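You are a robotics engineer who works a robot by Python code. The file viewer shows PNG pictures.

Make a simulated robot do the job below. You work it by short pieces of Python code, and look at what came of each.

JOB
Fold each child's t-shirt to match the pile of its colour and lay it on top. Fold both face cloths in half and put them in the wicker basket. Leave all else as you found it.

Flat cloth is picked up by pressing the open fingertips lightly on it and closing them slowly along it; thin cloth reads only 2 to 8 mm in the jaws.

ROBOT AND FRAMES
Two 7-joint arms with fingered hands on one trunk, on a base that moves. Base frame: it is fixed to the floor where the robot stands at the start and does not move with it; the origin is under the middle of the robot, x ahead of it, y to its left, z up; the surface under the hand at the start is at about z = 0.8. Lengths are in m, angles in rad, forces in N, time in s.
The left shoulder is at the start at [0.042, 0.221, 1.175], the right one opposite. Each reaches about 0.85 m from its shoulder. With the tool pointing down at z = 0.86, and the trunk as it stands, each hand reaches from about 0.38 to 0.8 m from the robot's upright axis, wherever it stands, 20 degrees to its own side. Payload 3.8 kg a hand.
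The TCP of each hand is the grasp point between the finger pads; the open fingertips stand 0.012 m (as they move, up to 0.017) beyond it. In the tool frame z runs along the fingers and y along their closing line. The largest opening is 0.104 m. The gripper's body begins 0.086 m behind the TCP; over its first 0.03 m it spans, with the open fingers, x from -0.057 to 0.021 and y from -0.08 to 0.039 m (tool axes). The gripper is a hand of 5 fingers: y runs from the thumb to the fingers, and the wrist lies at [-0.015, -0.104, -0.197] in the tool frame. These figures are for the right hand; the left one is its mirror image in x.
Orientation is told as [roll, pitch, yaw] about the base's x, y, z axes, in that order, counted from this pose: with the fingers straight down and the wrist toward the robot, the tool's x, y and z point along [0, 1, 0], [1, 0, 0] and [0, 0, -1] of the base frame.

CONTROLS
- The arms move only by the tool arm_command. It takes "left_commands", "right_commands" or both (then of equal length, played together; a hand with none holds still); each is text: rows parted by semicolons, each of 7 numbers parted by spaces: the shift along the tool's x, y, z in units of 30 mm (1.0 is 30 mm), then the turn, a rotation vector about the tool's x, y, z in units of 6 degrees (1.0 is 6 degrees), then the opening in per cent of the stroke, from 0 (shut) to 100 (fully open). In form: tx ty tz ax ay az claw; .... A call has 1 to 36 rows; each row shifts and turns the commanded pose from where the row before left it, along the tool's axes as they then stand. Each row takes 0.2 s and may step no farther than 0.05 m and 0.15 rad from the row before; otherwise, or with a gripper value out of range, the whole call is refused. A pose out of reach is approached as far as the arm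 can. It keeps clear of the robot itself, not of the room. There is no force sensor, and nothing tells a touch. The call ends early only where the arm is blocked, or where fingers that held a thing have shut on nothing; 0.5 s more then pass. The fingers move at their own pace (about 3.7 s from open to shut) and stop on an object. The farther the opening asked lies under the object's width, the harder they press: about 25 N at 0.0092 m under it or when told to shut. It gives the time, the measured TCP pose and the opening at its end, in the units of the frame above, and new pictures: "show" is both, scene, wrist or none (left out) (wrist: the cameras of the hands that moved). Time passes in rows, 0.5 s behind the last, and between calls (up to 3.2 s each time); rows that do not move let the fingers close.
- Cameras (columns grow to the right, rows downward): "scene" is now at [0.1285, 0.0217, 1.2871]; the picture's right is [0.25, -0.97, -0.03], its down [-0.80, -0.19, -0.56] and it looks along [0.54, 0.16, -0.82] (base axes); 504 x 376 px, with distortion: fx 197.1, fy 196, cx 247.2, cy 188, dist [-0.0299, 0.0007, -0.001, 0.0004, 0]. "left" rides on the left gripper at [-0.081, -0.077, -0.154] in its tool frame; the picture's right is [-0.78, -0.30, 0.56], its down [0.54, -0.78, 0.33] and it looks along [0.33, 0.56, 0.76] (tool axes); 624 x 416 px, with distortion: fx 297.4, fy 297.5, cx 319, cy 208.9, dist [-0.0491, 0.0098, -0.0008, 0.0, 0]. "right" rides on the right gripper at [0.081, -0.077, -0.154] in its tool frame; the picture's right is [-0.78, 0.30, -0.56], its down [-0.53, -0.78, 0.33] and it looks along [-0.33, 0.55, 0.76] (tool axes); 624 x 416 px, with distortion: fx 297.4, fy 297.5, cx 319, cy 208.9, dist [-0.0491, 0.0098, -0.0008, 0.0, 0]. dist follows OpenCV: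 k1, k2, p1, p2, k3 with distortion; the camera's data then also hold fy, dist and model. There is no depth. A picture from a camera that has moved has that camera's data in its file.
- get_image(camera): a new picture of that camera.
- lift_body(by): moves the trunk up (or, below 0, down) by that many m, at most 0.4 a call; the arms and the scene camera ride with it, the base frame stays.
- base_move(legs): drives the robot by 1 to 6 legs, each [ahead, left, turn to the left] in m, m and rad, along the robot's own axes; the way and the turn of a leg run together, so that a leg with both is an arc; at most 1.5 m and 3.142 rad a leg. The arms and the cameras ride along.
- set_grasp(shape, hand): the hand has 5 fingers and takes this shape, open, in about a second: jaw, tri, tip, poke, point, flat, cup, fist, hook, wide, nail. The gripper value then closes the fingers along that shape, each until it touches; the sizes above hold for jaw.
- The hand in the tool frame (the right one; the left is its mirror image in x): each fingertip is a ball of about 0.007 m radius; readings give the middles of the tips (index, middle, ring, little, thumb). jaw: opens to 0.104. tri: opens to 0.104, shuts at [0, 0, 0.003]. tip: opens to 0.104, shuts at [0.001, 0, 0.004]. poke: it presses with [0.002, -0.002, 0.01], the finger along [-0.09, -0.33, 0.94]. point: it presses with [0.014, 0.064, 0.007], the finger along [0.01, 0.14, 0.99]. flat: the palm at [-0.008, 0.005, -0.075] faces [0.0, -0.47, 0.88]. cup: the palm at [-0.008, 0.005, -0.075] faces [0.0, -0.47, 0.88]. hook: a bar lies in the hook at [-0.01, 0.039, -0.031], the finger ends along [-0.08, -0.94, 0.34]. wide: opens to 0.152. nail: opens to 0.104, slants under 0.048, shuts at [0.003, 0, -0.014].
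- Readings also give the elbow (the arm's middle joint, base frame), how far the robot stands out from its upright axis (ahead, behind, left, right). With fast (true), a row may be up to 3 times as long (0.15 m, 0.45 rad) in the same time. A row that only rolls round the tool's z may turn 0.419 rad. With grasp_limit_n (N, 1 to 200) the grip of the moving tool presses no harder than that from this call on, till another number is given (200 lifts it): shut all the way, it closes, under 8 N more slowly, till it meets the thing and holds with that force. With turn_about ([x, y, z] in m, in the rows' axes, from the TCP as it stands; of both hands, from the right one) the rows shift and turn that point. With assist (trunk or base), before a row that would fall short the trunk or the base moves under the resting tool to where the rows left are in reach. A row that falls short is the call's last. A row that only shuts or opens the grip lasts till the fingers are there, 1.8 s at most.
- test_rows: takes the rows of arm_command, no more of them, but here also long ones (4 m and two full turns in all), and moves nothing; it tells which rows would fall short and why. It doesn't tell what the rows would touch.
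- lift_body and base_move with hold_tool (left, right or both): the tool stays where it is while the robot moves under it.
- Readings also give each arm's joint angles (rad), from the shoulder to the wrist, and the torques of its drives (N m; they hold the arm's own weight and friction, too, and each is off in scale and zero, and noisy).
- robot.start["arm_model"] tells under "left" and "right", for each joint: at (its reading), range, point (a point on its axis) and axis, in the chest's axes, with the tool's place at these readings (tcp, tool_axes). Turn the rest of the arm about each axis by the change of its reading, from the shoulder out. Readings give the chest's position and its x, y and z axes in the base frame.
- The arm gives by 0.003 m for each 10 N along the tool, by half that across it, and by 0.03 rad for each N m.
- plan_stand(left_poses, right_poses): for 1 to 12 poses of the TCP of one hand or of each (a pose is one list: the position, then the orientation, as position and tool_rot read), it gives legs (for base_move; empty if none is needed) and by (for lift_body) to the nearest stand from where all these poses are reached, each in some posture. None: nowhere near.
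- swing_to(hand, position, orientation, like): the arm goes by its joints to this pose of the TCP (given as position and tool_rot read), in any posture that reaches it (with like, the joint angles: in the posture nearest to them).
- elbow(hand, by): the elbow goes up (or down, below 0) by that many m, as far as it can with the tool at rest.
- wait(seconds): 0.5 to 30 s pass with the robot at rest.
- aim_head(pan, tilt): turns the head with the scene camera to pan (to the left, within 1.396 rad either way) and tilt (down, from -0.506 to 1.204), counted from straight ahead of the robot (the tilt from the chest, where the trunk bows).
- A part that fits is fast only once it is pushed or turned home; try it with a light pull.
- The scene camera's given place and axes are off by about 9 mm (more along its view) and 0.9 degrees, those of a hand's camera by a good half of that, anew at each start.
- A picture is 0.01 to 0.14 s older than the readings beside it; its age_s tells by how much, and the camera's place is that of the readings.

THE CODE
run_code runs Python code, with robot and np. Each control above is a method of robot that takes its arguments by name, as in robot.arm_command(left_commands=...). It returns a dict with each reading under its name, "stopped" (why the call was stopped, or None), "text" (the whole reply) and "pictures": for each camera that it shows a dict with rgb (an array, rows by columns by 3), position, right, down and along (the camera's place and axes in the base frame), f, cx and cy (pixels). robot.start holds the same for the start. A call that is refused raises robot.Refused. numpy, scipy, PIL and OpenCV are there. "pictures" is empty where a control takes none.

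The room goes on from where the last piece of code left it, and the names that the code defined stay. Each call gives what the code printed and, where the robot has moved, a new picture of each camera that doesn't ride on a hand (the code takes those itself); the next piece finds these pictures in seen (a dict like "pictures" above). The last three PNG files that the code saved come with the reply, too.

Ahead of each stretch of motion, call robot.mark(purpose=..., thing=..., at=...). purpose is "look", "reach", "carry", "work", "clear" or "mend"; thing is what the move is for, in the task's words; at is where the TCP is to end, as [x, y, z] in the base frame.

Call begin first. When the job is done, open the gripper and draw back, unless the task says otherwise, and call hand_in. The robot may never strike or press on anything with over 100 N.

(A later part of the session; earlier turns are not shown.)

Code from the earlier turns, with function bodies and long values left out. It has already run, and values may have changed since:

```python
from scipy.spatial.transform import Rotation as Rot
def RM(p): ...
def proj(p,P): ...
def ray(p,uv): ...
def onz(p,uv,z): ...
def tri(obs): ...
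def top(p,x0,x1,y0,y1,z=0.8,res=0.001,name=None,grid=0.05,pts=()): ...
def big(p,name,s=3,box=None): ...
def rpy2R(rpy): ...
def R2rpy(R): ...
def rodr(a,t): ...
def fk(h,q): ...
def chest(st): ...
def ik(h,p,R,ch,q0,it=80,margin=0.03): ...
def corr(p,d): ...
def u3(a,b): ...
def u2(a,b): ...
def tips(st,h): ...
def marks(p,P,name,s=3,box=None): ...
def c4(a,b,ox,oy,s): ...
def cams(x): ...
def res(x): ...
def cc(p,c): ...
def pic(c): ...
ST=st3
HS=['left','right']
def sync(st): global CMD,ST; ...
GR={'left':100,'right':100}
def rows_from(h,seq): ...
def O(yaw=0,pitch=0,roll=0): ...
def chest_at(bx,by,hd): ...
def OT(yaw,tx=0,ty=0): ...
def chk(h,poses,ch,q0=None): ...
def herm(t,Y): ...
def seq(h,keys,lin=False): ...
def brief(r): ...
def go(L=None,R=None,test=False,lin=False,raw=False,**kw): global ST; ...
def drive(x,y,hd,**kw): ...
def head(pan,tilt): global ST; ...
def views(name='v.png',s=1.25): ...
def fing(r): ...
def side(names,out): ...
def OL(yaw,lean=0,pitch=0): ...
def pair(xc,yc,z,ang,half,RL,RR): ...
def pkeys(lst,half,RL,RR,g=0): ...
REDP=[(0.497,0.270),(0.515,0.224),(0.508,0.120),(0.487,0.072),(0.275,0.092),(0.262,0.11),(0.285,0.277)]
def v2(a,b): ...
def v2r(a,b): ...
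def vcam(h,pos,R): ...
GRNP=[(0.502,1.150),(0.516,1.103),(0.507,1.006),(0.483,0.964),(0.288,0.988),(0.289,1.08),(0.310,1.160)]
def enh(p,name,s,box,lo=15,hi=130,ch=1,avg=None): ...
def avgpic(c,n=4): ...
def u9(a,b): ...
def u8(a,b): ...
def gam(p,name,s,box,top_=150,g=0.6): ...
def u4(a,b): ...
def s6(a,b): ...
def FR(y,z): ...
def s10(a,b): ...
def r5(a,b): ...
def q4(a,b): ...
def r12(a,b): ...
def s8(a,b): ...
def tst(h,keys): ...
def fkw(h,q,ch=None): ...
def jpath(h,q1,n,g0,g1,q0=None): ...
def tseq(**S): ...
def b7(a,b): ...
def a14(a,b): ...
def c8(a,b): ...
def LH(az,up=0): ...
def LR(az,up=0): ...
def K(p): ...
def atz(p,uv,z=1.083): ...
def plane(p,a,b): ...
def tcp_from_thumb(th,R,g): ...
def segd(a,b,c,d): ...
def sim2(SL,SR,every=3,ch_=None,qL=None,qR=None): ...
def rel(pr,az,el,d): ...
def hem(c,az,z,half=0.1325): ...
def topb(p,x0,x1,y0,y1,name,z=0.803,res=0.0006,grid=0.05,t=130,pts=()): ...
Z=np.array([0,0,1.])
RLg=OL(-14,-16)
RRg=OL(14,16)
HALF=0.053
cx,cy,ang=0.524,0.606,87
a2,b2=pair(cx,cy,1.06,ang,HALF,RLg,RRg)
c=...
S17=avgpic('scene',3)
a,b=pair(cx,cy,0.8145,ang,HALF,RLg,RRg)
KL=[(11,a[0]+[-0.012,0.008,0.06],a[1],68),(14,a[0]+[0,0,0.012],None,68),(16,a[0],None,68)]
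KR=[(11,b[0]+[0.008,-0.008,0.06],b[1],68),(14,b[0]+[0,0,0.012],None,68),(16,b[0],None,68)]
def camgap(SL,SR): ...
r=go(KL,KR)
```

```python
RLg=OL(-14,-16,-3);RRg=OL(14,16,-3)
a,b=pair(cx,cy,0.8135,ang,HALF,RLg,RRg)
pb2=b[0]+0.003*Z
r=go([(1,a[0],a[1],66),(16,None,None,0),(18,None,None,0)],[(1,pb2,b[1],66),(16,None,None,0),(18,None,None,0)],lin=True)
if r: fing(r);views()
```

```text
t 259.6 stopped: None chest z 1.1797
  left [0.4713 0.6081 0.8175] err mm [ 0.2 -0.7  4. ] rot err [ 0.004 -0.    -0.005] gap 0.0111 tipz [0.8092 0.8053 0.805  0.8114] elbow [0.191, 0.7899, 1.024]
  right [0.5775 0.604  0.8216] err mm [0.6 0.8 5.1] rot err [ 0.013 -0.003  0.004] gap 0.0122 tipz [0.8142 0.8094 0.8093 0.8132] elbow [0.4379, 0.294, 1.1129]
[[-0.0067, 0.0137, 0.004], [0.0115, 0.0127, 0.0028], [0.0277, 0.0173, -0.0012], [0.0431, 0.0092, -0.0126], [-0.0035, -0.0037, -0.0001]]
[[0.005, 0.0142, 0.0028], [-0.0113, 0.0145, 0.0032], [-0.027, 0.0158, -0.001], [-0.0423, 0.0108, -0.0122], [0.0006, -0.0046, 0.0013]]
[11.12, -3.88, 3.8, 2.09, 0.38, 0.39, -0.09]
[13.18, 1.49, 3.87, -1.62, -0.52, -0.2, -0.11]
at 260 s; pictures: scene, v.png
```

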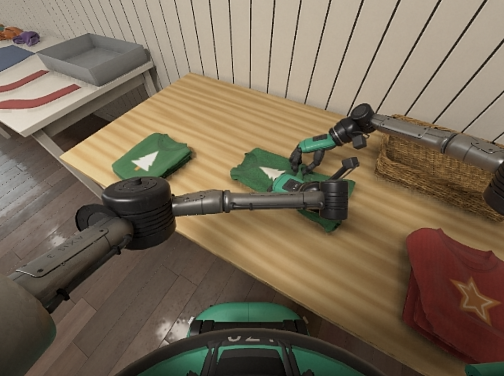

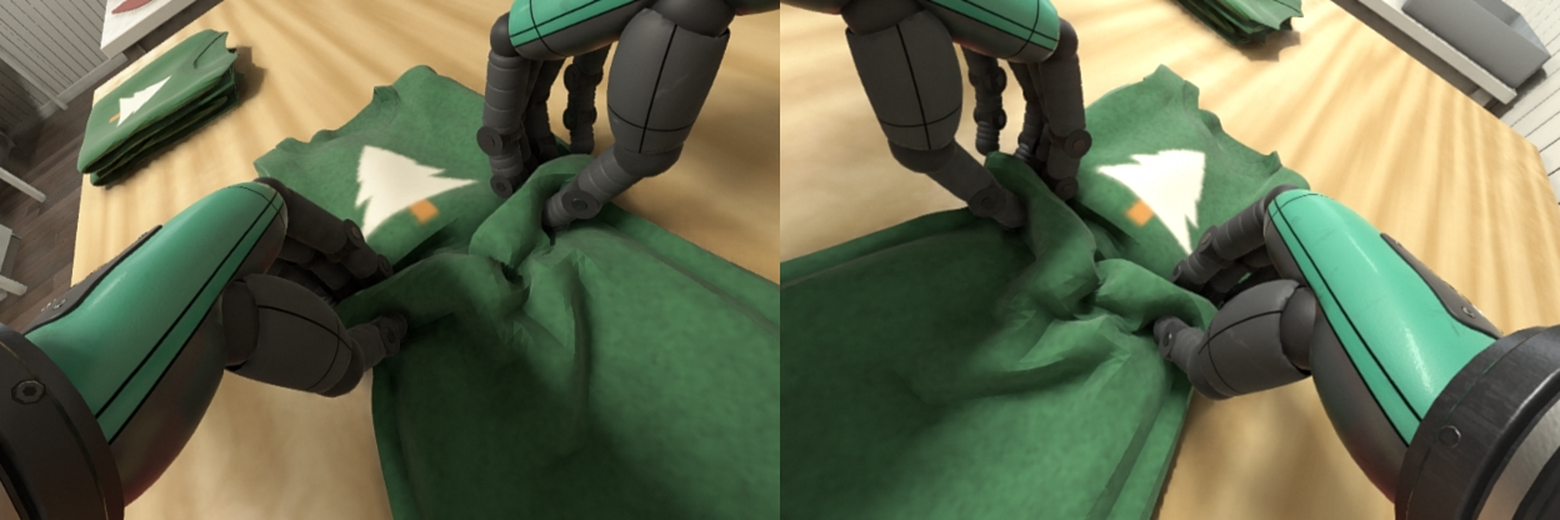

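```python
def pk2(lst,RL,RR,g=0):
    L=[];R=[]
    for n,xc,yc,z,an,pit,half in lst:
        l_,r_=pkeys([(n,xc,yc,z,an,pit)],half,RL,RR,g);L+=l_;R+=r_
    return L,R
bx,by,hd=ST['robot x, y, heading'];ex,ey=bx+0.62*np.cos(hd),by+0.62*np.sin(hd)
KL,KR=pk2([(4,cx,cy,0.845,87,0,0.056),(11,cx,cy+0.003,0.96,86,0,0.061),(17,cx+0.005,cy+0.03,1.05,76,6,0.062),(30,ex,ey,1.08,np.degrees(hd),20,0.062)],RLg,RRg)
robot.mark(purpose='work',thing="green child's t-shirt (fold in half)",at=[float(x) for x in KL[-1][1]])
r=go(KL,KR)
if r:
    S18=pic('scene');L18,R18=views()
```

```text
t 266.7 stopped: None chest z 1.1803
  left [0.5323 0.8473 1.0802] err mm [ 0.7 -0.6  0.2] rot err [0.001 0.002 0.   ] gap 0.0037 tipz [1.0746 1.071  1.0718 1.0714] elbow [0.054, 0.993, 1.2249]
  right [0.5898 0.736  1.0796] err mm [ 1.  -1.8 -0.4] rot err [ 0.001 -0.003 -0.002] gap 0.0085 tipz [1.075  1.0722 1.0736 1.0712] elbow [0.423, 0.2681, 1.2721]
at 267 s; pictures: scene, v.png
```

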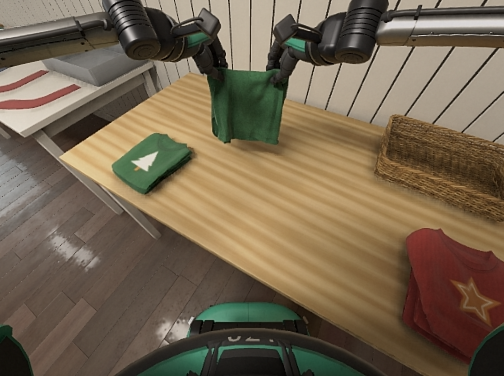

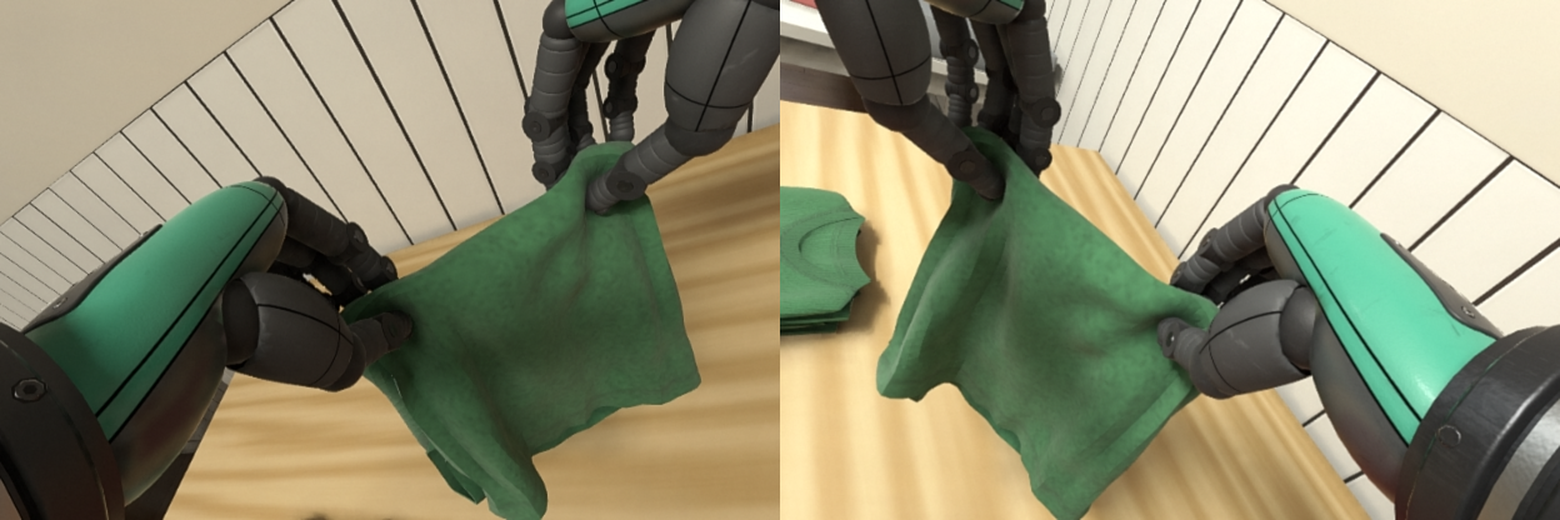

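```python
robot.mark(purpose='carry',thing="green child's t-shirt",at=[0.53,1.118,1.08])
r=drive(-0.085,1.105,-4.5)
S19=avgpic('scene',3);L19,R19=views()
topb(S19,0.2,0.65,0.85,1.3,'d.png',z=0.83,res=0.0006,t=160,pts=GRNP)
brief(ST);print(GRNP)
```

```text
base [-0.0889, 1.1076, -0.053] None
t 271.5 stopped: None chest z 1.1803
  left [0.5271 1.1403 1.0805] err mm [0. 0. 0.] rot err [0. 0. 0.] gap 0.0019 tipz [1.0754 1.0708 1.0722 1.0717] elbow [0.188, 1.5071, 1.225]
  right [0.521  1.0154 1.0801] err mm [0. 0. 0.] rot err [0. 0. 0.] gap 0.0085 tipz [1.0756 1.0717 1.0741 1.0719] elbow [0.141, 0.695, 1.272]
[(0.502, 1.15), (0.516, 1.103), (0.507, 1.006), (0.483, 0.964), (0.288, 0.988), (0.289, 1.08), (0.31, 1.16)]
at 272 s; pictures: scene, v.png, d.png
```

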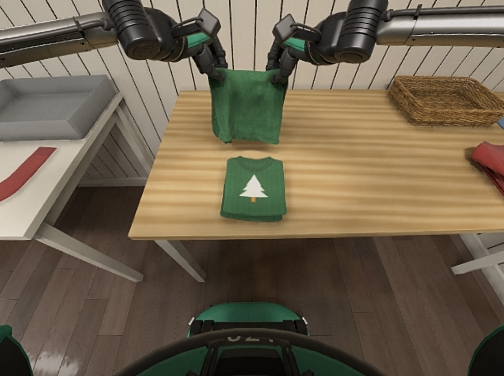

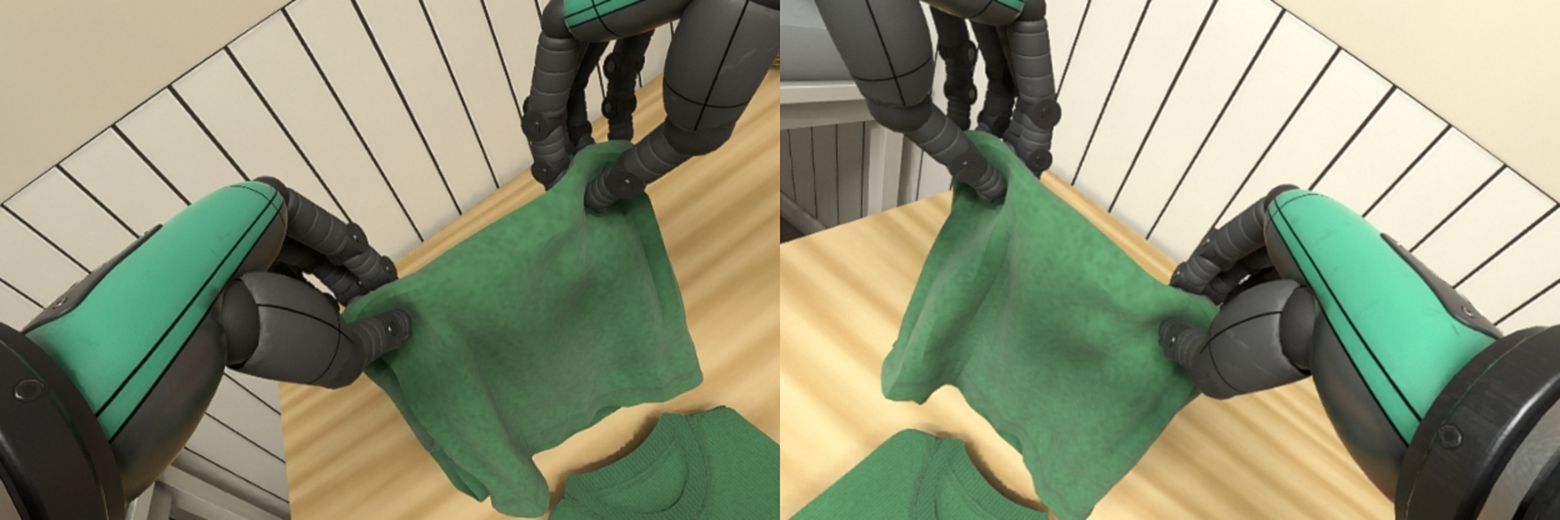

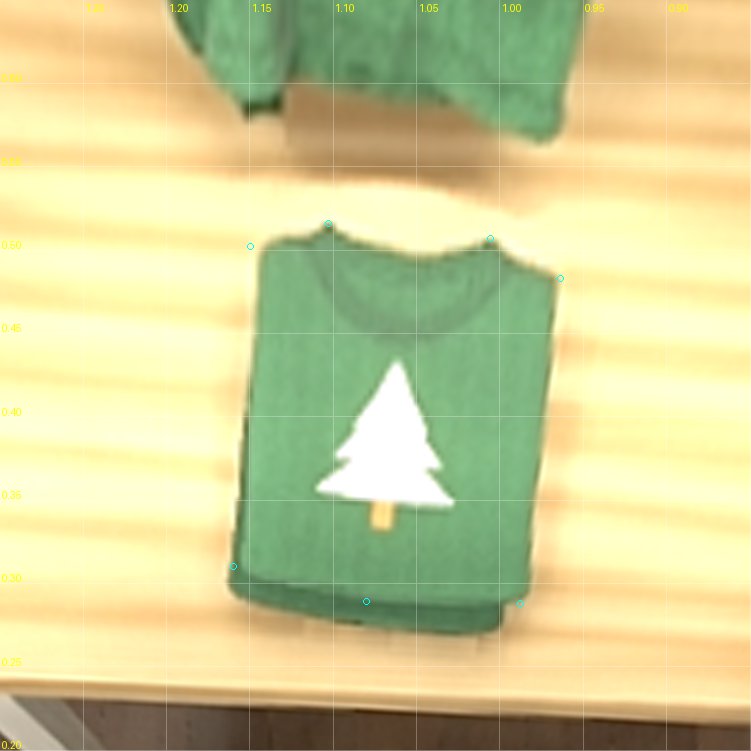

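```python
print(tri([(S19,(277,143.5)),(L19,(700/1.25,385/1.25))]),tri([(S19,(221,143)),(L19,(530/1.25,515/1.25))]))
yc=lambda x:1.0635-(x-0.40)*np.tan(np.radians(4.5))
KL,KR=pk2([(5,0.555,yc(0.555),1.015,-4.5,24,0.061),(8,0.54,yc(0.54),0.992,-4.5,24,0.061),(15,0.44,yc(0.44),0.94,-4.5,20,0.061),(22,0.345,yc(0.345),0.878,-4.5,18,0.061),(26,0.315,yc(0.315),0.858,-4.5,18,0.061)],RLg,RRg)
robot.mark(purpose='carry',thing="green child's t-shirt (onto the green pile)",at=[float(x) for x in KL[-1][1]])
r=go(KL,KR)
if r:
    S20=avgpic('scene',2);L20,R20=views();topb(S20,0.2,0.65,0.85,1.3,'d.png',z=0.845,res=0.0006,t=160,pts=GRNP)
```

```text
(array([0.4765, 0.9956, 0.91  ]), [1.2537614721699706, 4.13824769171728]) (array([0.4773, 1.149 , 0.9219]), [1.6129280854381056, 5.802335675066689])
t 277.2 stopped: None chest z 1.1804
  left [0.3209 1.1307 0.8613] err mm [ 1.1 -0.3  3.3] rot err [-0.003 -0.011 -0.002] gap 0.0022 tipz [0.8555 0.8522 0.8526 0.8523] elbow [0.14, 1.5469, 1.0991]
  right [0.3113 1.0089 0.8614] err mm [ 1.1 -0.5  3.4] rot err [ 0.002 -0.012 -0.003] gap 0.0081 tipz [0.8566 0.8545 0.8547 0.8523] elbow [0.0839, 0.634, 1.132]
at 278 s; pictures: scene, v.png, d.png
```

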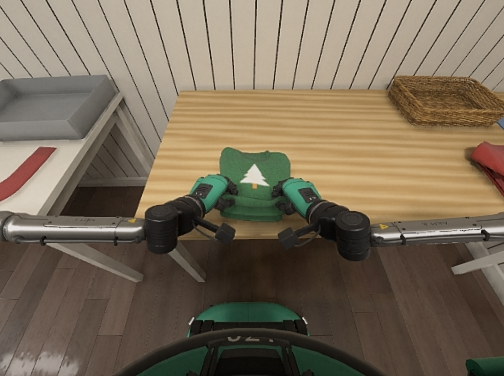

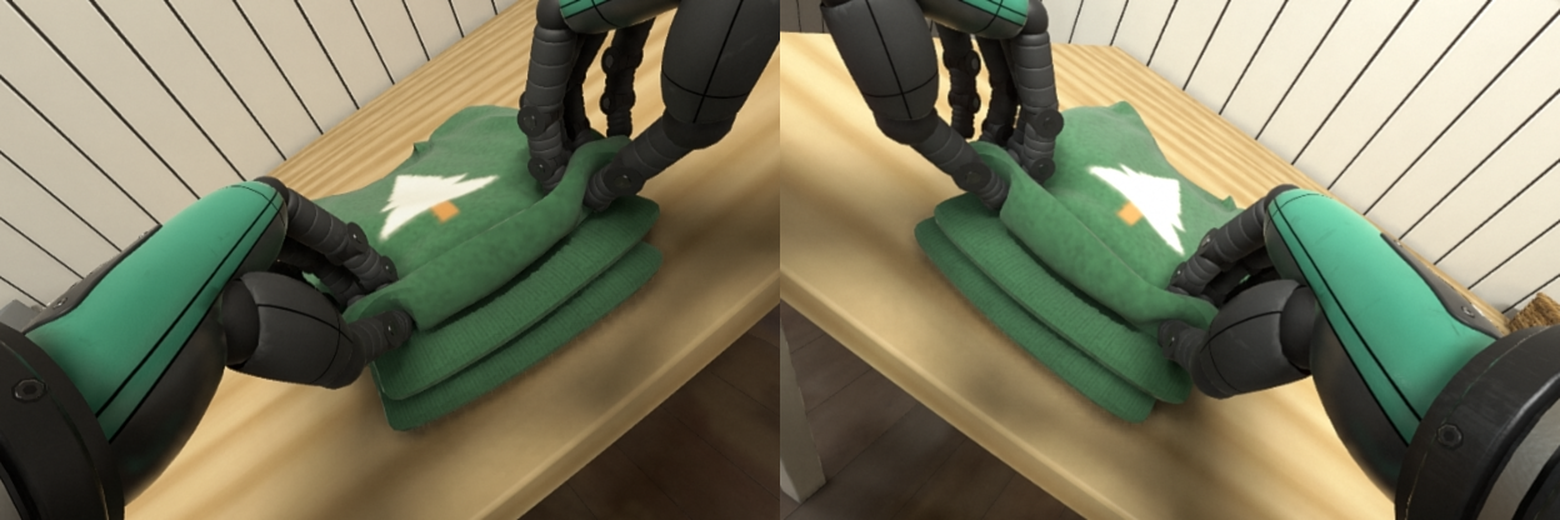

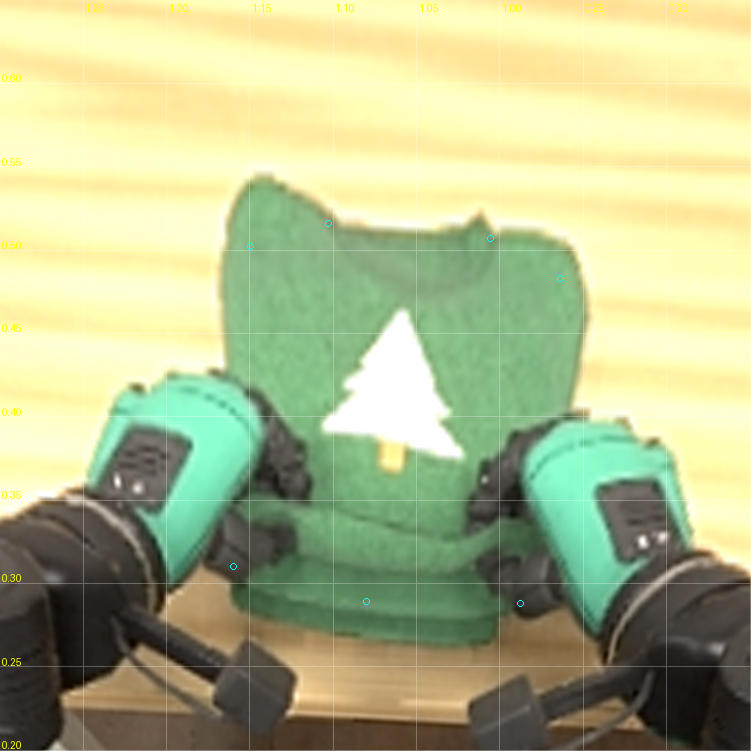

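```python
A_=pk2([(2,0.309,yc(0.309),0.864,-4.5,18,0.061)],RLg,RRg,0)
B_=pk2([(10,0.29,yc(0.29),0.866,-4.5,18,0.062)],RLg,RRg,42)
C_=pk2([(14,0.295,yc(0.295),0.915,-4.5,18,0.075),(21,0.37,yc(0.37),1.0,-4.5,15,0.20)],RLg,RRg,50)
robot.mark(purpose='clear',thing="green child's t-shirt",at=[float(x) for x in C_[0][-1][1]])
r=go(A_[0]+B_[0]+C_[0],A_[1]+B_[1]+C_[1])
if r:
    S21=avgpic('scene',4);L21,R21=views();topb(S21,0.2,0.65,0.85,1.3,'d.png',z=0.858,res=0.0006,t=160,pts=GRNP)
```

```text
left hand would fall short: row 14, 15 (row 14: joint 4 at its end (1 is at the shoulder); short by 0.009 m and 0.0 rad; another posture of the arm reaches the last pose; with assist the robot looks for a place from which the rows are in reach)
right hand would fall short: row 12, 13, 14, 15, 16 (row 12: joint 4 at its end (1 is at the shoulder); short by 0.006 m and 0.0 rad; another posture of the arm reaches the last pose; with assist the robot looks for a place from which the rows are in reach)
left fingertips at the last pose, as now bent (base frame): [[0.395, 1.252, 1.001], [0.4, 1.27, 0.996], [0.4, 1.288, 0.998], [0.403, 1.306, 1.004], [0.38, 1.261, 0.998]]
right fingertips at the last pose, as now bent (base frame): [[0.366, 0.873, 1.002], [0.37, 0.859, 0.999], [0.374, 0.843, 1.001], [0.368, 0.825, 1.006], [0.35, 0.865, 0.999]]
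at 278 s; pictures: scene
```

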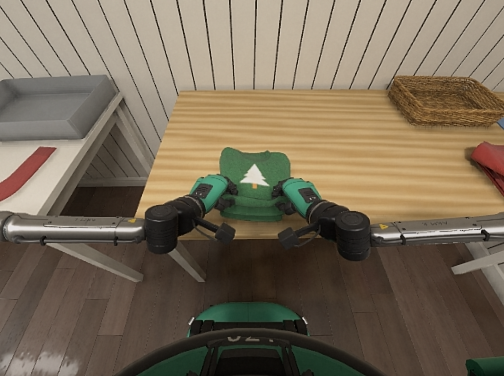

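```python
A_=pk2([(2,0.309,yc(0.309),0.864,-4.5,17,0.061)],RLg,RRg,0)
B_=pk2([(10,0.29,yc(0.29),0.866,-4.5,8,0.062)],RLg,RRg,42)
C_=pk2([(14,0.298,yc(0.298),0.915,-4.5,2,0.075),(21,0.39,yc(0.39),0.98,-4.5,5,0.19)],RLg,RRg,50)
r=go(A_[0]+B_[0]+C_[0],A_[1]+B_[1]+C_[1])
if r:
    S21=avgpic('scene',4);L21,R21=views();topb(S21,0.2,0.65,0.85,1.3,'d.png',z=0.858,res=0.0006,t=160,pts=GRNP)
```

```text
t 286.3 stopped: None chest z 1.1807
  left [0.404  1.2536 0.9793] err mm [-0.9 -0.1 -0.7] rot err [ 0.001  0.001 -0.003] gap 0.0503 tipz [0.9742 0.9712 0.9705 0.9649] elbow [0.0791, 1.596, 1.1761]
  right [0.375  0.8751 0.9802] err mm [-0.1  0.2  0.2] rot err [-0.     0.004  0.001] gap 0.0514 tipz [0.9759 0.9709 0.9709 0.9657] elbow [-0.006, 0.5981, 1.1851]
at 286 s; pictures: scene, v.png, d.png
```

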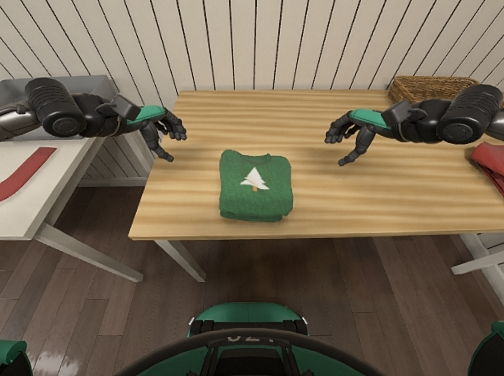

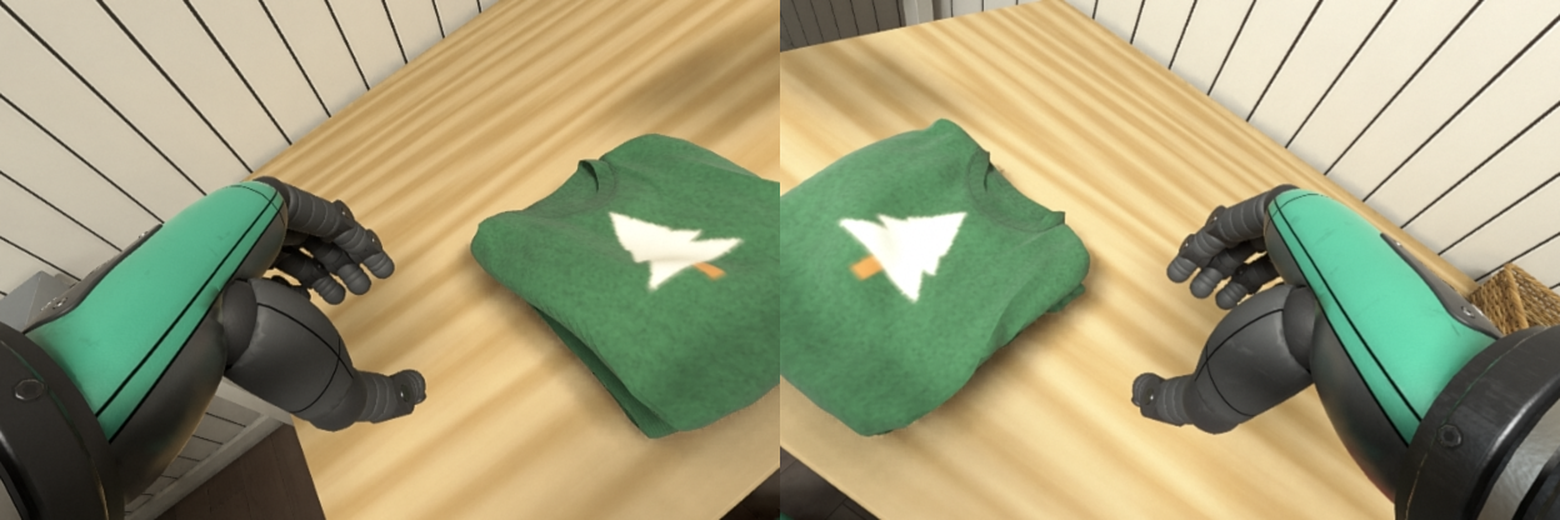

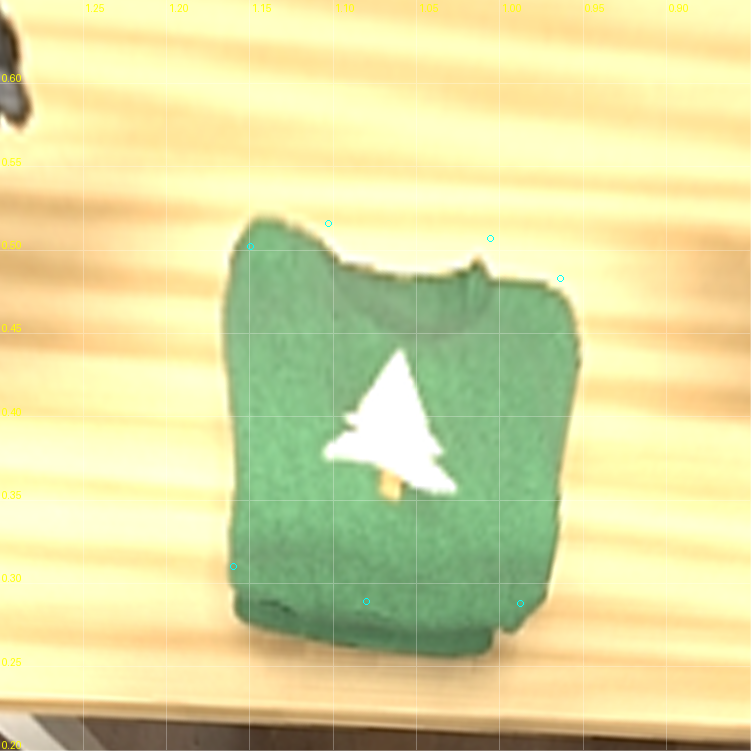

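```python
def vv(a,b): return tri([(L21,(a[0]/1.25,a[1]/1.25)),(R21,((b[0]-780)/1.25,b[1]/1.25))])
for nm,a_,b_ in (('apex',(609,212),(967,212)),('tree L',(651,290),(838,219)),('tree R',(743,239),(915,302)),('trunk',(720,276),(856,272)),('collar R',(581,160),(1064,212)),('shoulder L',(480,224),(942,120))):
    print(nm,vv(a_,b_))
gam(S21,'a.png',8,(200,135,315,235),170,0.8)
```

```text
apex (array([0.4309, 1.0595, 0.8668]), [2.2788001824975317, 2.253106237145557])
tree L (array([0.3617, 1.1058, 0.8794]), [3.4087463596442, 3.3507138745097076])
tree R (array([0.3482, 1.0278, 0.8669]), [2.6694637227791302, 2.6315277328916746])
trunk (array([0.3407, 1.0676, 0.8743]), [3.574839559037854, 3.5215137866726764])
collar R (array([0.5022, 1.0092, 0.8489]), [1.433401825502221, 1.4448825554762776])
shoulder L (array([0.4926, 1.142 , 0.8807]), [0.10818527887537013, 0.10297543515575465])
at 286 s; pictures: a.png
```

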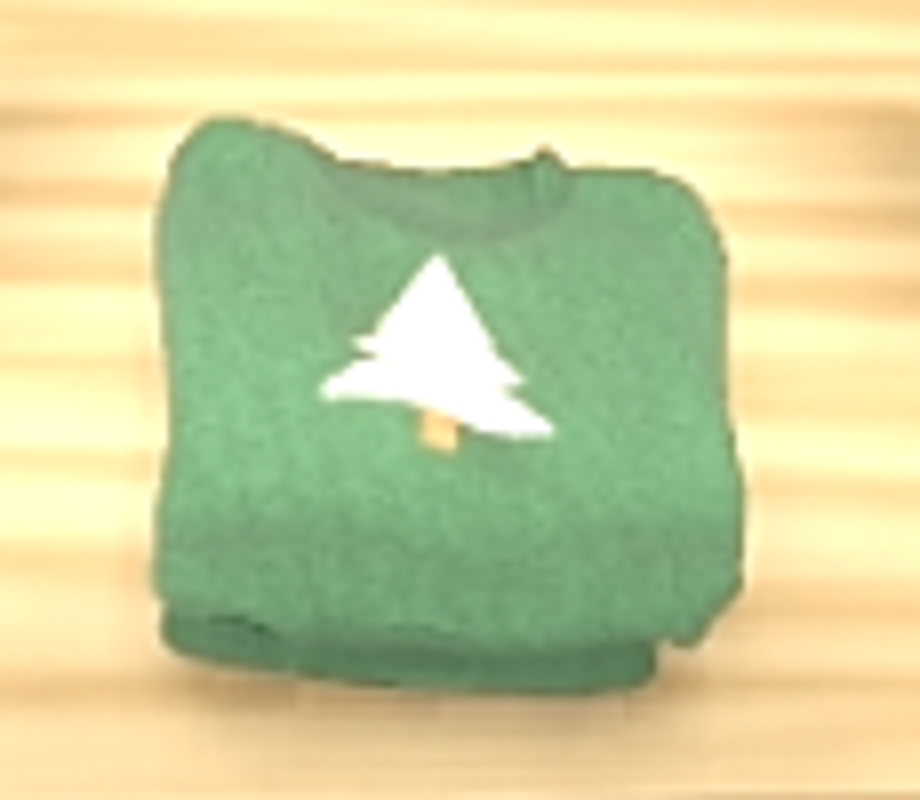

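```python
robot.mark(purpose='reach',thing="red child's t-shirt (shoulders)",at=[0.45,0.37,0.98])
r=drive(-0.06,0.205,-3.5)
S22=avgpic('scene',4);L22,R22=views();topb(S22,0.2,0.65,-0.05,0.4,'d.png',z=0.86,res=0.0006,t=190,pts=REDP);brief(ST);print(REDP)
```

```text
base [-0.0564, 0.202, -0.052] None
t 291.6 stopped: None chest z 1.1808
  left [0.4393 0.3441 0.9793] err mm [0. 0. 0.] rot err [0. 0. 0.] gap 0.0503 tipz [0.9743 0.9713 0.9705 0.9649] elbow [0.116, 0.6879, 1.1761]
  right [ 0.4085 -0.0336  0.9806] err mm [0. 0. 0.] rot err [0. 0. 0.] gap 0.0514 tipz [0.9763 0.9713 0.9713 0.9661] elbow [0.026, -0.31, 1.1851]
[(0.497, 0.27), (0.515, 0.224), (0.508, 0.12), (0.487, 0.072), (0.275, 0.092), (0.262, 0.11), (0.285, 0.277)]
at 292 s; pictures: scene, v.png, d.png
```

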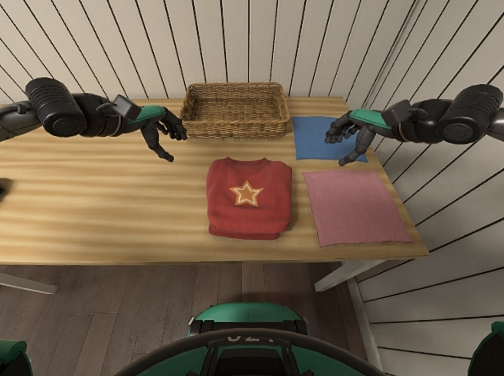

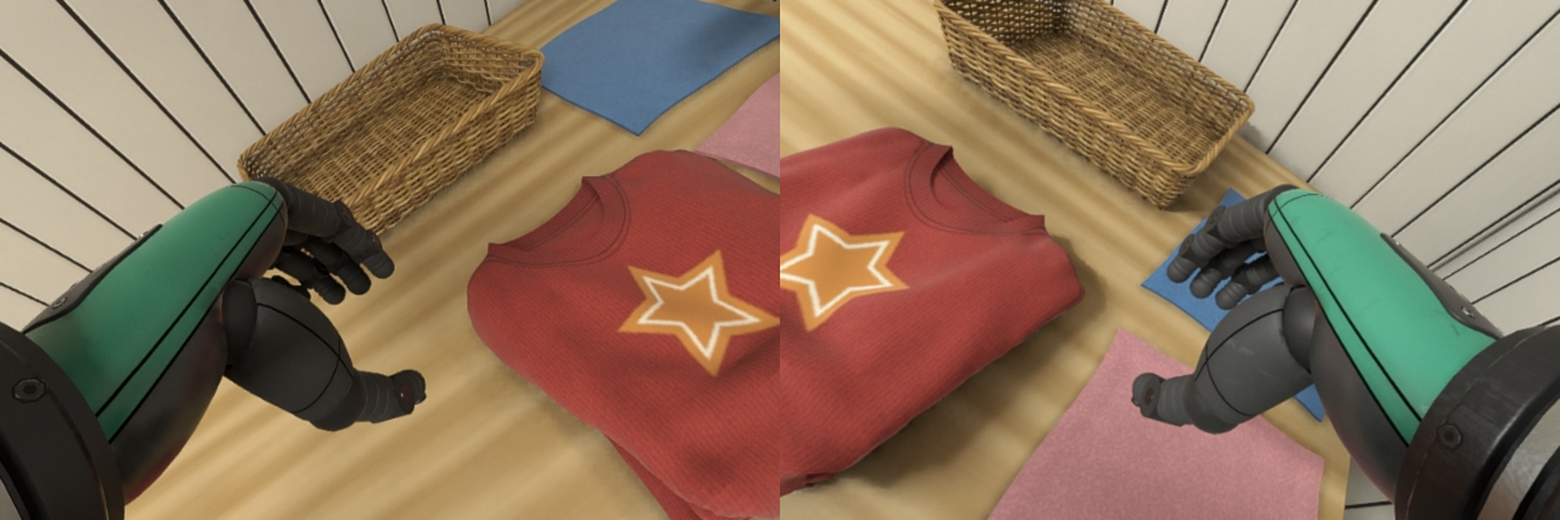

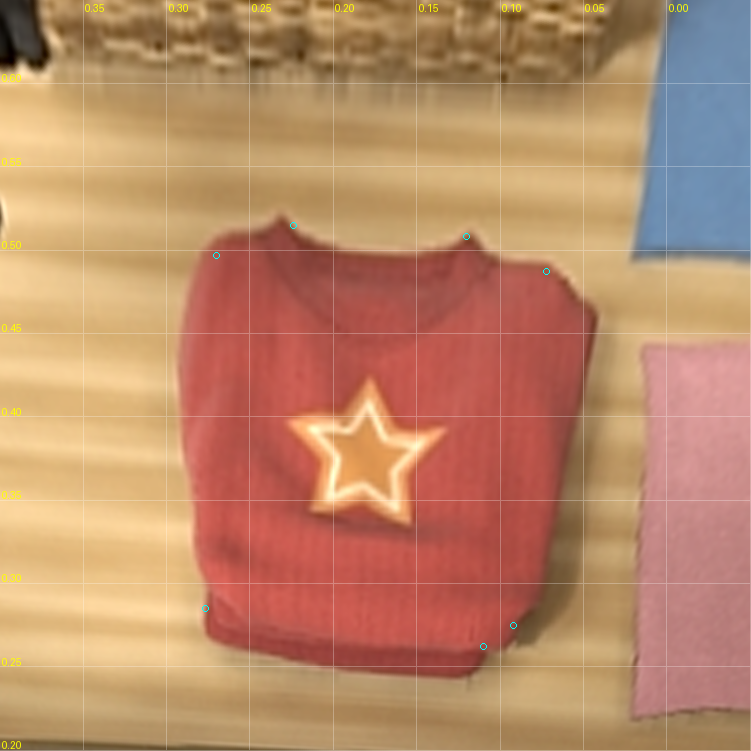

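```python
def vv(a,b,L_=None,R_=None): return tri([(L22,(a[0]/1.25,a[1]/1.25)),(R22,((b[0]-780)/1.25,b[1]/1.25))])
for nm,a_,b_ in (('star top',(628,265),(907,232)),('star L',(617,332),(810,212)),('star R',(722,250),(908,289)),('collar L',(489,243),(952,146)),('collar R',(582,177),(1045,215)),('blue',(639,135),(1141,286))):
    print(nm,vv(a_,b_))
print('right corner',tri([(S22,(291,169)),(R22,((1085-780)/1.25,293/1.25))]))
gam(S22,'a.png',4,(280,60,504,376),170,0.7)
for uv in ((349,285),(360,305),(374,333)): print(onz(S22,uv,0.0))
```

```text
star top (array([0.4271, 0.1752, 0.8547]), [2.475896448880829, 2.426416655808395])
star L (array([0.3952, 0.2281, 0.863 ]), [3.0967012054362377, 3.0439093409711346])
star R (array([0.3877, 0.1318, 0.864 ]), [2.938396557233155, 2.8913111445408433])
collar L (array([0.5299, 0.2288, 0.8497]), [1.570674795521462, 1.5024847729285438])
collar R (array([0.5239, 0.113 , 0.8442]), [1.6866799499548573, 1.6880617802453806])
blue (array([ 0.544 , -0.0032,  0.8033]), [0.8745406910442879, 0.9057651070574653])
right corner (array([0.4813, 0.0347, 0.8331]), [0.5386215658627636, 1.4722658259139316])
[[ 0.2462 -0.4311  0.    ]]
[[ 0.1365 -0.4585  0.    ]]
[[-0.0011 -0.4857  0.    ]]
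at 292 s; pictures: a.png
```

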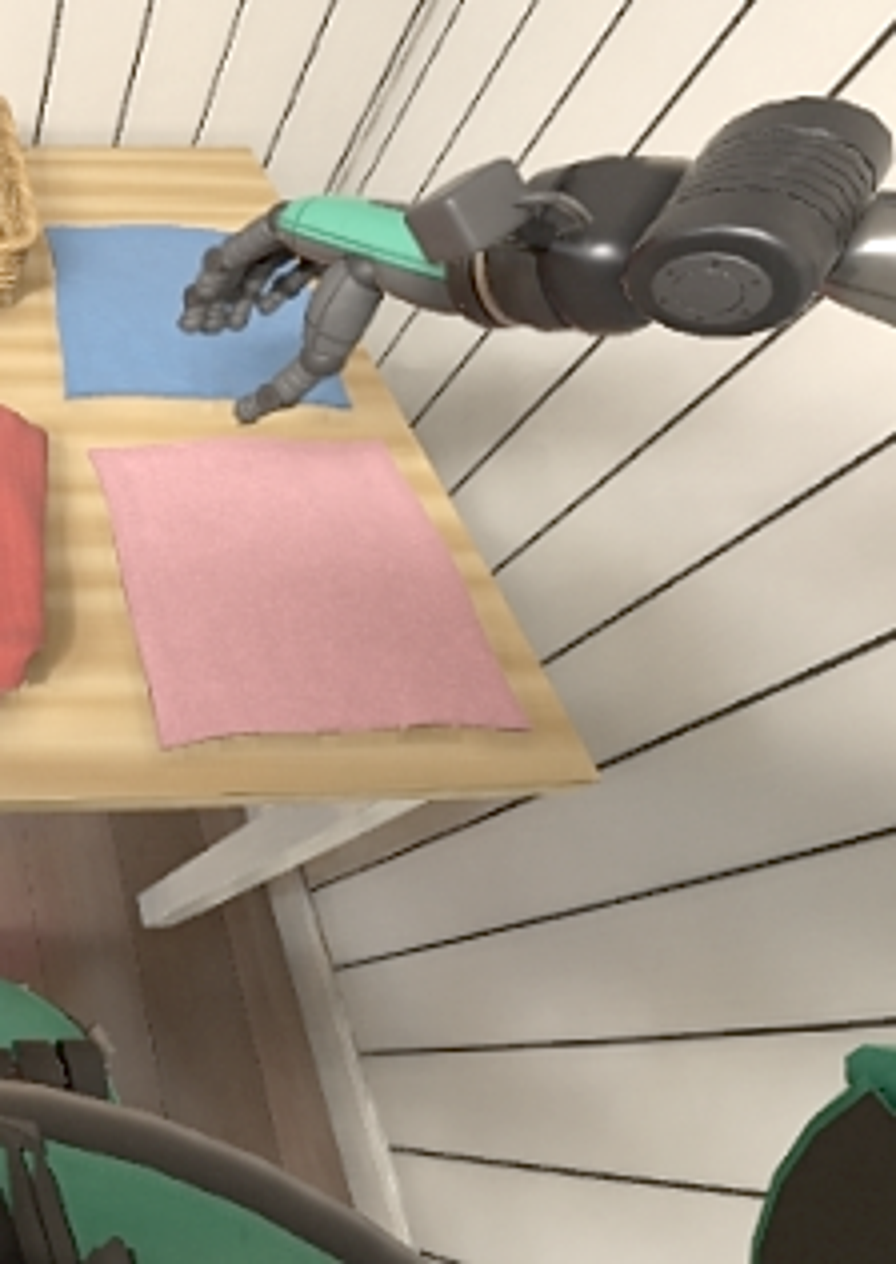

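```python
def FLAT(h,psi,tau,roll=0):
    a_,t_=np.radians([psi,tau]);F=np.array([np.cos(a_)*np.cos(t_),np.sin(a_)*np.cos(t_),-np.sin(t_)]);N=np.array([-np.sin(a_),np.cos(a_),0])*(1 if h=='right' else -1)
    if roll:N=Rot.from_rotvec(F*np.radians(roll)*(1 if h=='right' else -1)).apply(N)
    return FR(0.88*F-0.47*N,0.47*F+0.88*N)
def palm2tcp(h,P_,Rm): return np.array(P_)-Rm@np.array([-0.008 if h=='right' else 0.008,0.005,-0.075])
ch=chest(ST)
for h,P_,psi in (('left',[0.39,0.32,0.885],-5),('left',[0.39,0.265,0.895],-5),('right',[0.385,0.01,0.885],-1),('right',[0.385,0.085,0.895],-1)):
    Rm=FLAT(h,psi,12);q,e,PP=ik(h,palm2tcp(h,P_,Rm),Rm,ch,ST[h+'_joint angles'],it=250);print(h,np.round(q,2),round(e,4),'elbow',np.round(PP[3],2),'wrist',np.round(PP[5],3))
print(ST['left_joint angles'],ST['right_joint angles'])
for uv in ((347,281.3),(367.5,360)): print(onz(S22,uv,0.0))
```

```text
left [ 0.05  0.83 -0.64  2.09 -0.66 -0.33  2.95] 0.0 elbow [0.02 0.62 0.96] wrist [0.243 0.389 0.91 ]
left [ 0.27  0.77 -0.89  2.08 -0.66 -0.51  2.97] 0.0 elbow [0.06 0.61 0.96] wrist [0.243 0.334 0.92 ]
right [ 0.02  0.86 -0.56  2.06 -0.63 -0.26  2.97] 0.0 elbow [-0.03 -0.23  0.97] wrist [ 0.232 -0.044  0.91 ]
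right [ 0.25  0.78 -0.86  2.07 -0.65 -0.49  2.96] 0.0 elbow [ 0.01 -0.21  0.96] wrist [0.232 0.031 0.92 ]
[1.702, 1.304, -1.674, 2.173, 1.178, -0.738, 0.843] [1.972, 1.433, -1.955, 2.21, 1.227, -0.702, 0.801]
[[ 0.2677 -0.4259  0.    ]]
[[-0.1107 -0.4063  0.    ]]
at 292 s; pictures: none, as the robot has not moved
```

```python
for tau in (30,45,60):
  for h,tp,psi in (('left',[0.46,0.32,0.83],-5),('left',[0.46,0.265,0.85],-5),('right',[0.455,0.01,0.83],-1),('right',[0.455,0.085,0.85],-1)):
    Rm=FLAT(h,psi,tau);p_=np.array(tp)-Rm@np.array([0.03 if h=='left' else -0.03,0.10,-0.025])
    q,e,PP=ik(h,p_,Rm,ch,ST[h+'_joint angles'],it=250);print(tau,h,np.round(q,2),round(e,4),'elbow',np.round(PP[3],2),'wrist',np.round(PP[5],3))
```

```text
30 left [ 0.58  1.14 -1.12  2.25 -0.1  -0.58  2.97] 0.0001 elbow [0.09 0.67 1.05] wrist [0.247 0.394 0.974]
30 left [ 0.79  1.   -1.29  2.26 -0.06 -0.77  2.97] 0.0 elbow [0.13 0.64 1.04] wrist [0.247 0.339 0.994]
30 right [ 0.58  1.19 -1.09  2.21 -0.06 -0.51  2.97] 0.0001 elbow [ 0.03 -0.29  1.06] wrist [ 0.235 -0.042  0.974]
30 right [ 0.8   0.99 -1.29  2.24 -0.05 -0.76  2.97] 0.0 elbow [ 0.08 -0.26  1.04] wrist [0.235 0.033 0.994]
45 left [ 1.2   1.16 -1.56  2.21  0.51 -0.64  2.84] 0.0 elbow [0.14 0.67 1.11] wrist [0.291 0.391 1.025]
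45 left [ 1.22  0.99 -1.52  2.21  0.5  -0.8   2.9 ] 0.0 elbow [0.17 0.64 1.09] wrist [0.291 0.336 1.045]
45 right [ 1.45  1.19 -1.82  2.17  0.52 -0.53  2.89] 0.0 elbow [ 0.09 -0.29  1.14] wrist [ 0.28  -0.043  1.025]
45 right [ 1.35  0.98 -1.65  2.19  0.49 -0.76  2.97] 0.0 elbow [ 0.14 -0.26  1.11] wrist [0.28  0.032 1.045]
60 left [ 1.42  1.07 -1.62  2.06  1.11 -0.74  2.55] 0.0 elbow [0.17 0.65 1.13] wrist [0.347 0.386 1.064]
60 left [ 1.43  0.91 -1.57  2.05  1.04 -0.85  2.69] 0.0001 elbow [0.2  0.62 1.13] wrist [0.348 0.331 1.084]
60 right [ 1.68  1.08 -1.92  2.02  1.22 -0.61  2.51] 0.0 elbow [ 0.12 -0.27  1.17] wrist [ 0.336 -0.044  1.064]
60 right [ 1.66  0.89 -1.82  2.03  1.09 -0.73  2.77] 0.0 elbow [ 0.17 -0.24  1.16] wrist [0.336 0.031 1.084]
at 292 s; pictures: none, as the robot has not moved
```

```python
robot.mark(purpose='reach',thing="red child's t-shirt (shoulders)",at=[0.46,0.32,0.84])
for h in HS:
    r=robot.set_grasp(shape='flat',hand=h);ST=r
    print(h,r[h+'_fingertips'],r[h+'_finger_gap'])
brief(ST);GR['left']=GR['right']=100
for tau in (45,55,65):
    Rm=FLAT('right',0,tau);print(tau,np.round(np.array(ST['right_fingertips'])@Rm.T,3).tolist())
views()
```

```text
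left [[-0.0113, 0.0917, -0.0199], [0.0091, 0.0982, -0.0127], [0.0321, 0.0897, -0.0168], [0.0529, 0.0715, -0.0322], [-0.0468, 0.0535, -0.0463]] 0.0958
right [[0.0109, 0.0922, -0.0192], [-0.011, 0.0984, -0.0115], [-0.0324, 0.0893, -0.0169], [-0.0547, 0.0717, -0.0324], [0.047, 0.0531, -0.0459]] 0.0958
t 293.4 stopped: None chest z 1.1806
  left [0.4394 0.3431 0.9792] err mm [ 0.1 -1.  -0.1] rot err [0.002 0.    0.   ] gap 0.0 tipz [1.0126 1.002  0.9995 1.0351] elbow [0.116, 0.6879, 1.1761]
  right [ 0.4086 -0.0344  0.9802] err mm [ 0.1 -0.8 -0.4] rot err [ 0.    -0.    -0.002] gap 0.0958 tipz [1.0064 0.9943 0.9928 1.0361] elbow [0.0259, -0.3109, 1.185]
45 [[0.059, -0.06, -0.043], [0.05, -0.057, -0.065], [0.027, -0.057, -0.073], [-0.005, -0.062, -0.073], [0.051, -0.066, 0.015]]
55 [[0.05, -0.06, -0.053], [0.038, -0.057, -0.073], [0.014, -0.057, -0.077], [-0.017, -0.062, -0.071], [0.053, -0.066, 0.006]]
65 [[0.04, -0.06, -0.061], [0.024, -0.057, -0.078], [0.001, -0.057, -0.078], [-0.029, -0.062, -0.067], [0.053, -0.066, -0.003]]
at 293 s; pictures: scene, v.png
```

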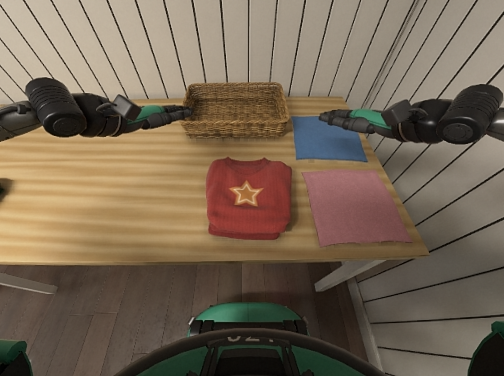

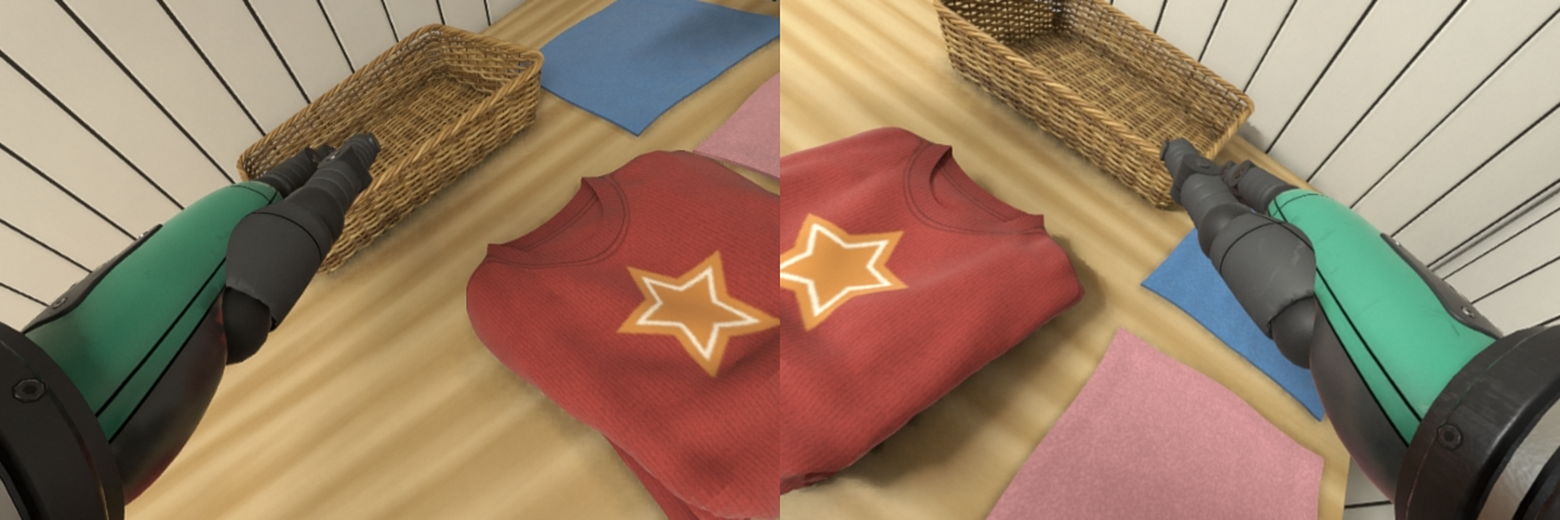

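```python
def flatpose(h,tp,psi,tau,lean):
    Rm=Rot.from_euler('x',lean if h=='right' else -lean,degrees=True).as_matrix()@FLAT(h,psi,tau)
    return np.array(tp)-Rm@np.array([0.032 if h=='left' else -0.032,0.0895,-0.017]),Rm
KL=[(n,*flatpose('left',tp,-4,55,ln),100) for n,tp,ln in ((12,[0.465,0.34,0.875],12),(17,[0.448,0.325,0.826],14),(22,[0.448,0.287,0.828],14),(28,[0.448,0.260,0.851],10))]
KR=[(n,*flatpose('right',tp,-2,55,ln),100) for n,tp,ln in ((12,[0.465,-0.01,0.875],10),(17,[0.453,0.008,0.820],12),(22,[0.453,0.060,0.826],14),(28,[0.453,0.088,0.851],10))]
SL,SR=seq('left',KL),seq('right',KR)
qR=np.array(ST['right_joint angles']);el=[]
for p_,Rm,g in SR:
    qR,e,PP=ik('right',p_,Rm,ch,qR);el.append(round(PP[3][1],2))
print(el)
print('lowest tips',min((p_+np.array(ST['right_fingertips'])@Rm.T)[:,2].min() for p_,Rm,g in SR)-0.007)
print(go(KL,KR,test=True))
```

```text
[np.float64(-0.31), np.float64(-0.31), np.float64(-0.31), np.float64(-0.31), np.float64(-0.3), np.float64(-0.3), np.float64(-0.3), np.float64(-0.3), np.float64(-0.3), np.float64(-0.3), np.float64(-0.3), np.float64(-0.3), np.float64(-0.3), np.float64(-0.29), np.float64(-0.29), np.float64(-0.29), np.float64(-0.29), np.float64(-0.29), np.float64(-0.29), np.float64(-0.28), np.float64(-0.28), np.float64(-0.28), np.float64(-0.28), np.float64(-0.27), np.float64(-0.27), np.float64(-0.27), np.float64(-0.27), np.float64(-0.27)]
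lowest tips 0.8129200099707987
in reach
True
at 293 s; pictures: scene
```

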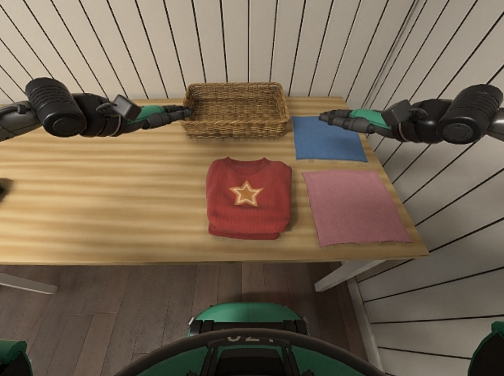

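```python
robot.mark(purpose='work',thing="red child's t-shirt (square the sides to the pile)",at=[float(x) for x in KR[-1][1]])
r=go(KL,KR)
if r:
    S23=avgpic('scene',2);L23,R23=views();topb(S23,0.2,0.65,-0.05,0.4,'d.png',z=0.86,res=0.0006,t=190,pts=REDP);print(tips(ST,'left'),tips(ST,'right'))
```

```text
t 299.7 stopped: None chest z 1.1807
  left [0.432  0.2239 0.9341] err mm [ 2.4  5.8 -1.9] rot err [ 0.035 -0.001  0.019] gap 0.0 tipz [0.8666 0.8434 0.837  0.9179] elbow [0.1621, 0.655, 1.1211]
  right [0.4421 0.1234 0.9343] err mm [ 1.6 -8.1 -2. ] rot err [-0.033  0.004 -0.018] gap 0.0 tipz [0.8649 0.8414 0.8372 0.9167] elbow [0.1288, -0.269, 1.1471]
[[0.4871 0.2809 0.8736]
 [0.4768 0.2808 0.8504]
 [0.4516 0.2821 0.844 ]
 [0.4199 0.2816 0.8523]
 [0.4839 0.2892 0.9249]] [[0.4906 0.0625 0.8719]
 [0.4793 0.0602 0.8484]
 [0.4548 0.0618 0.8442]
 [0.4219 0.0671 0.8535]
 [0.4874 0.0531 0.9237]]
at 300 s; pictures: scene, v.png, d.png
```

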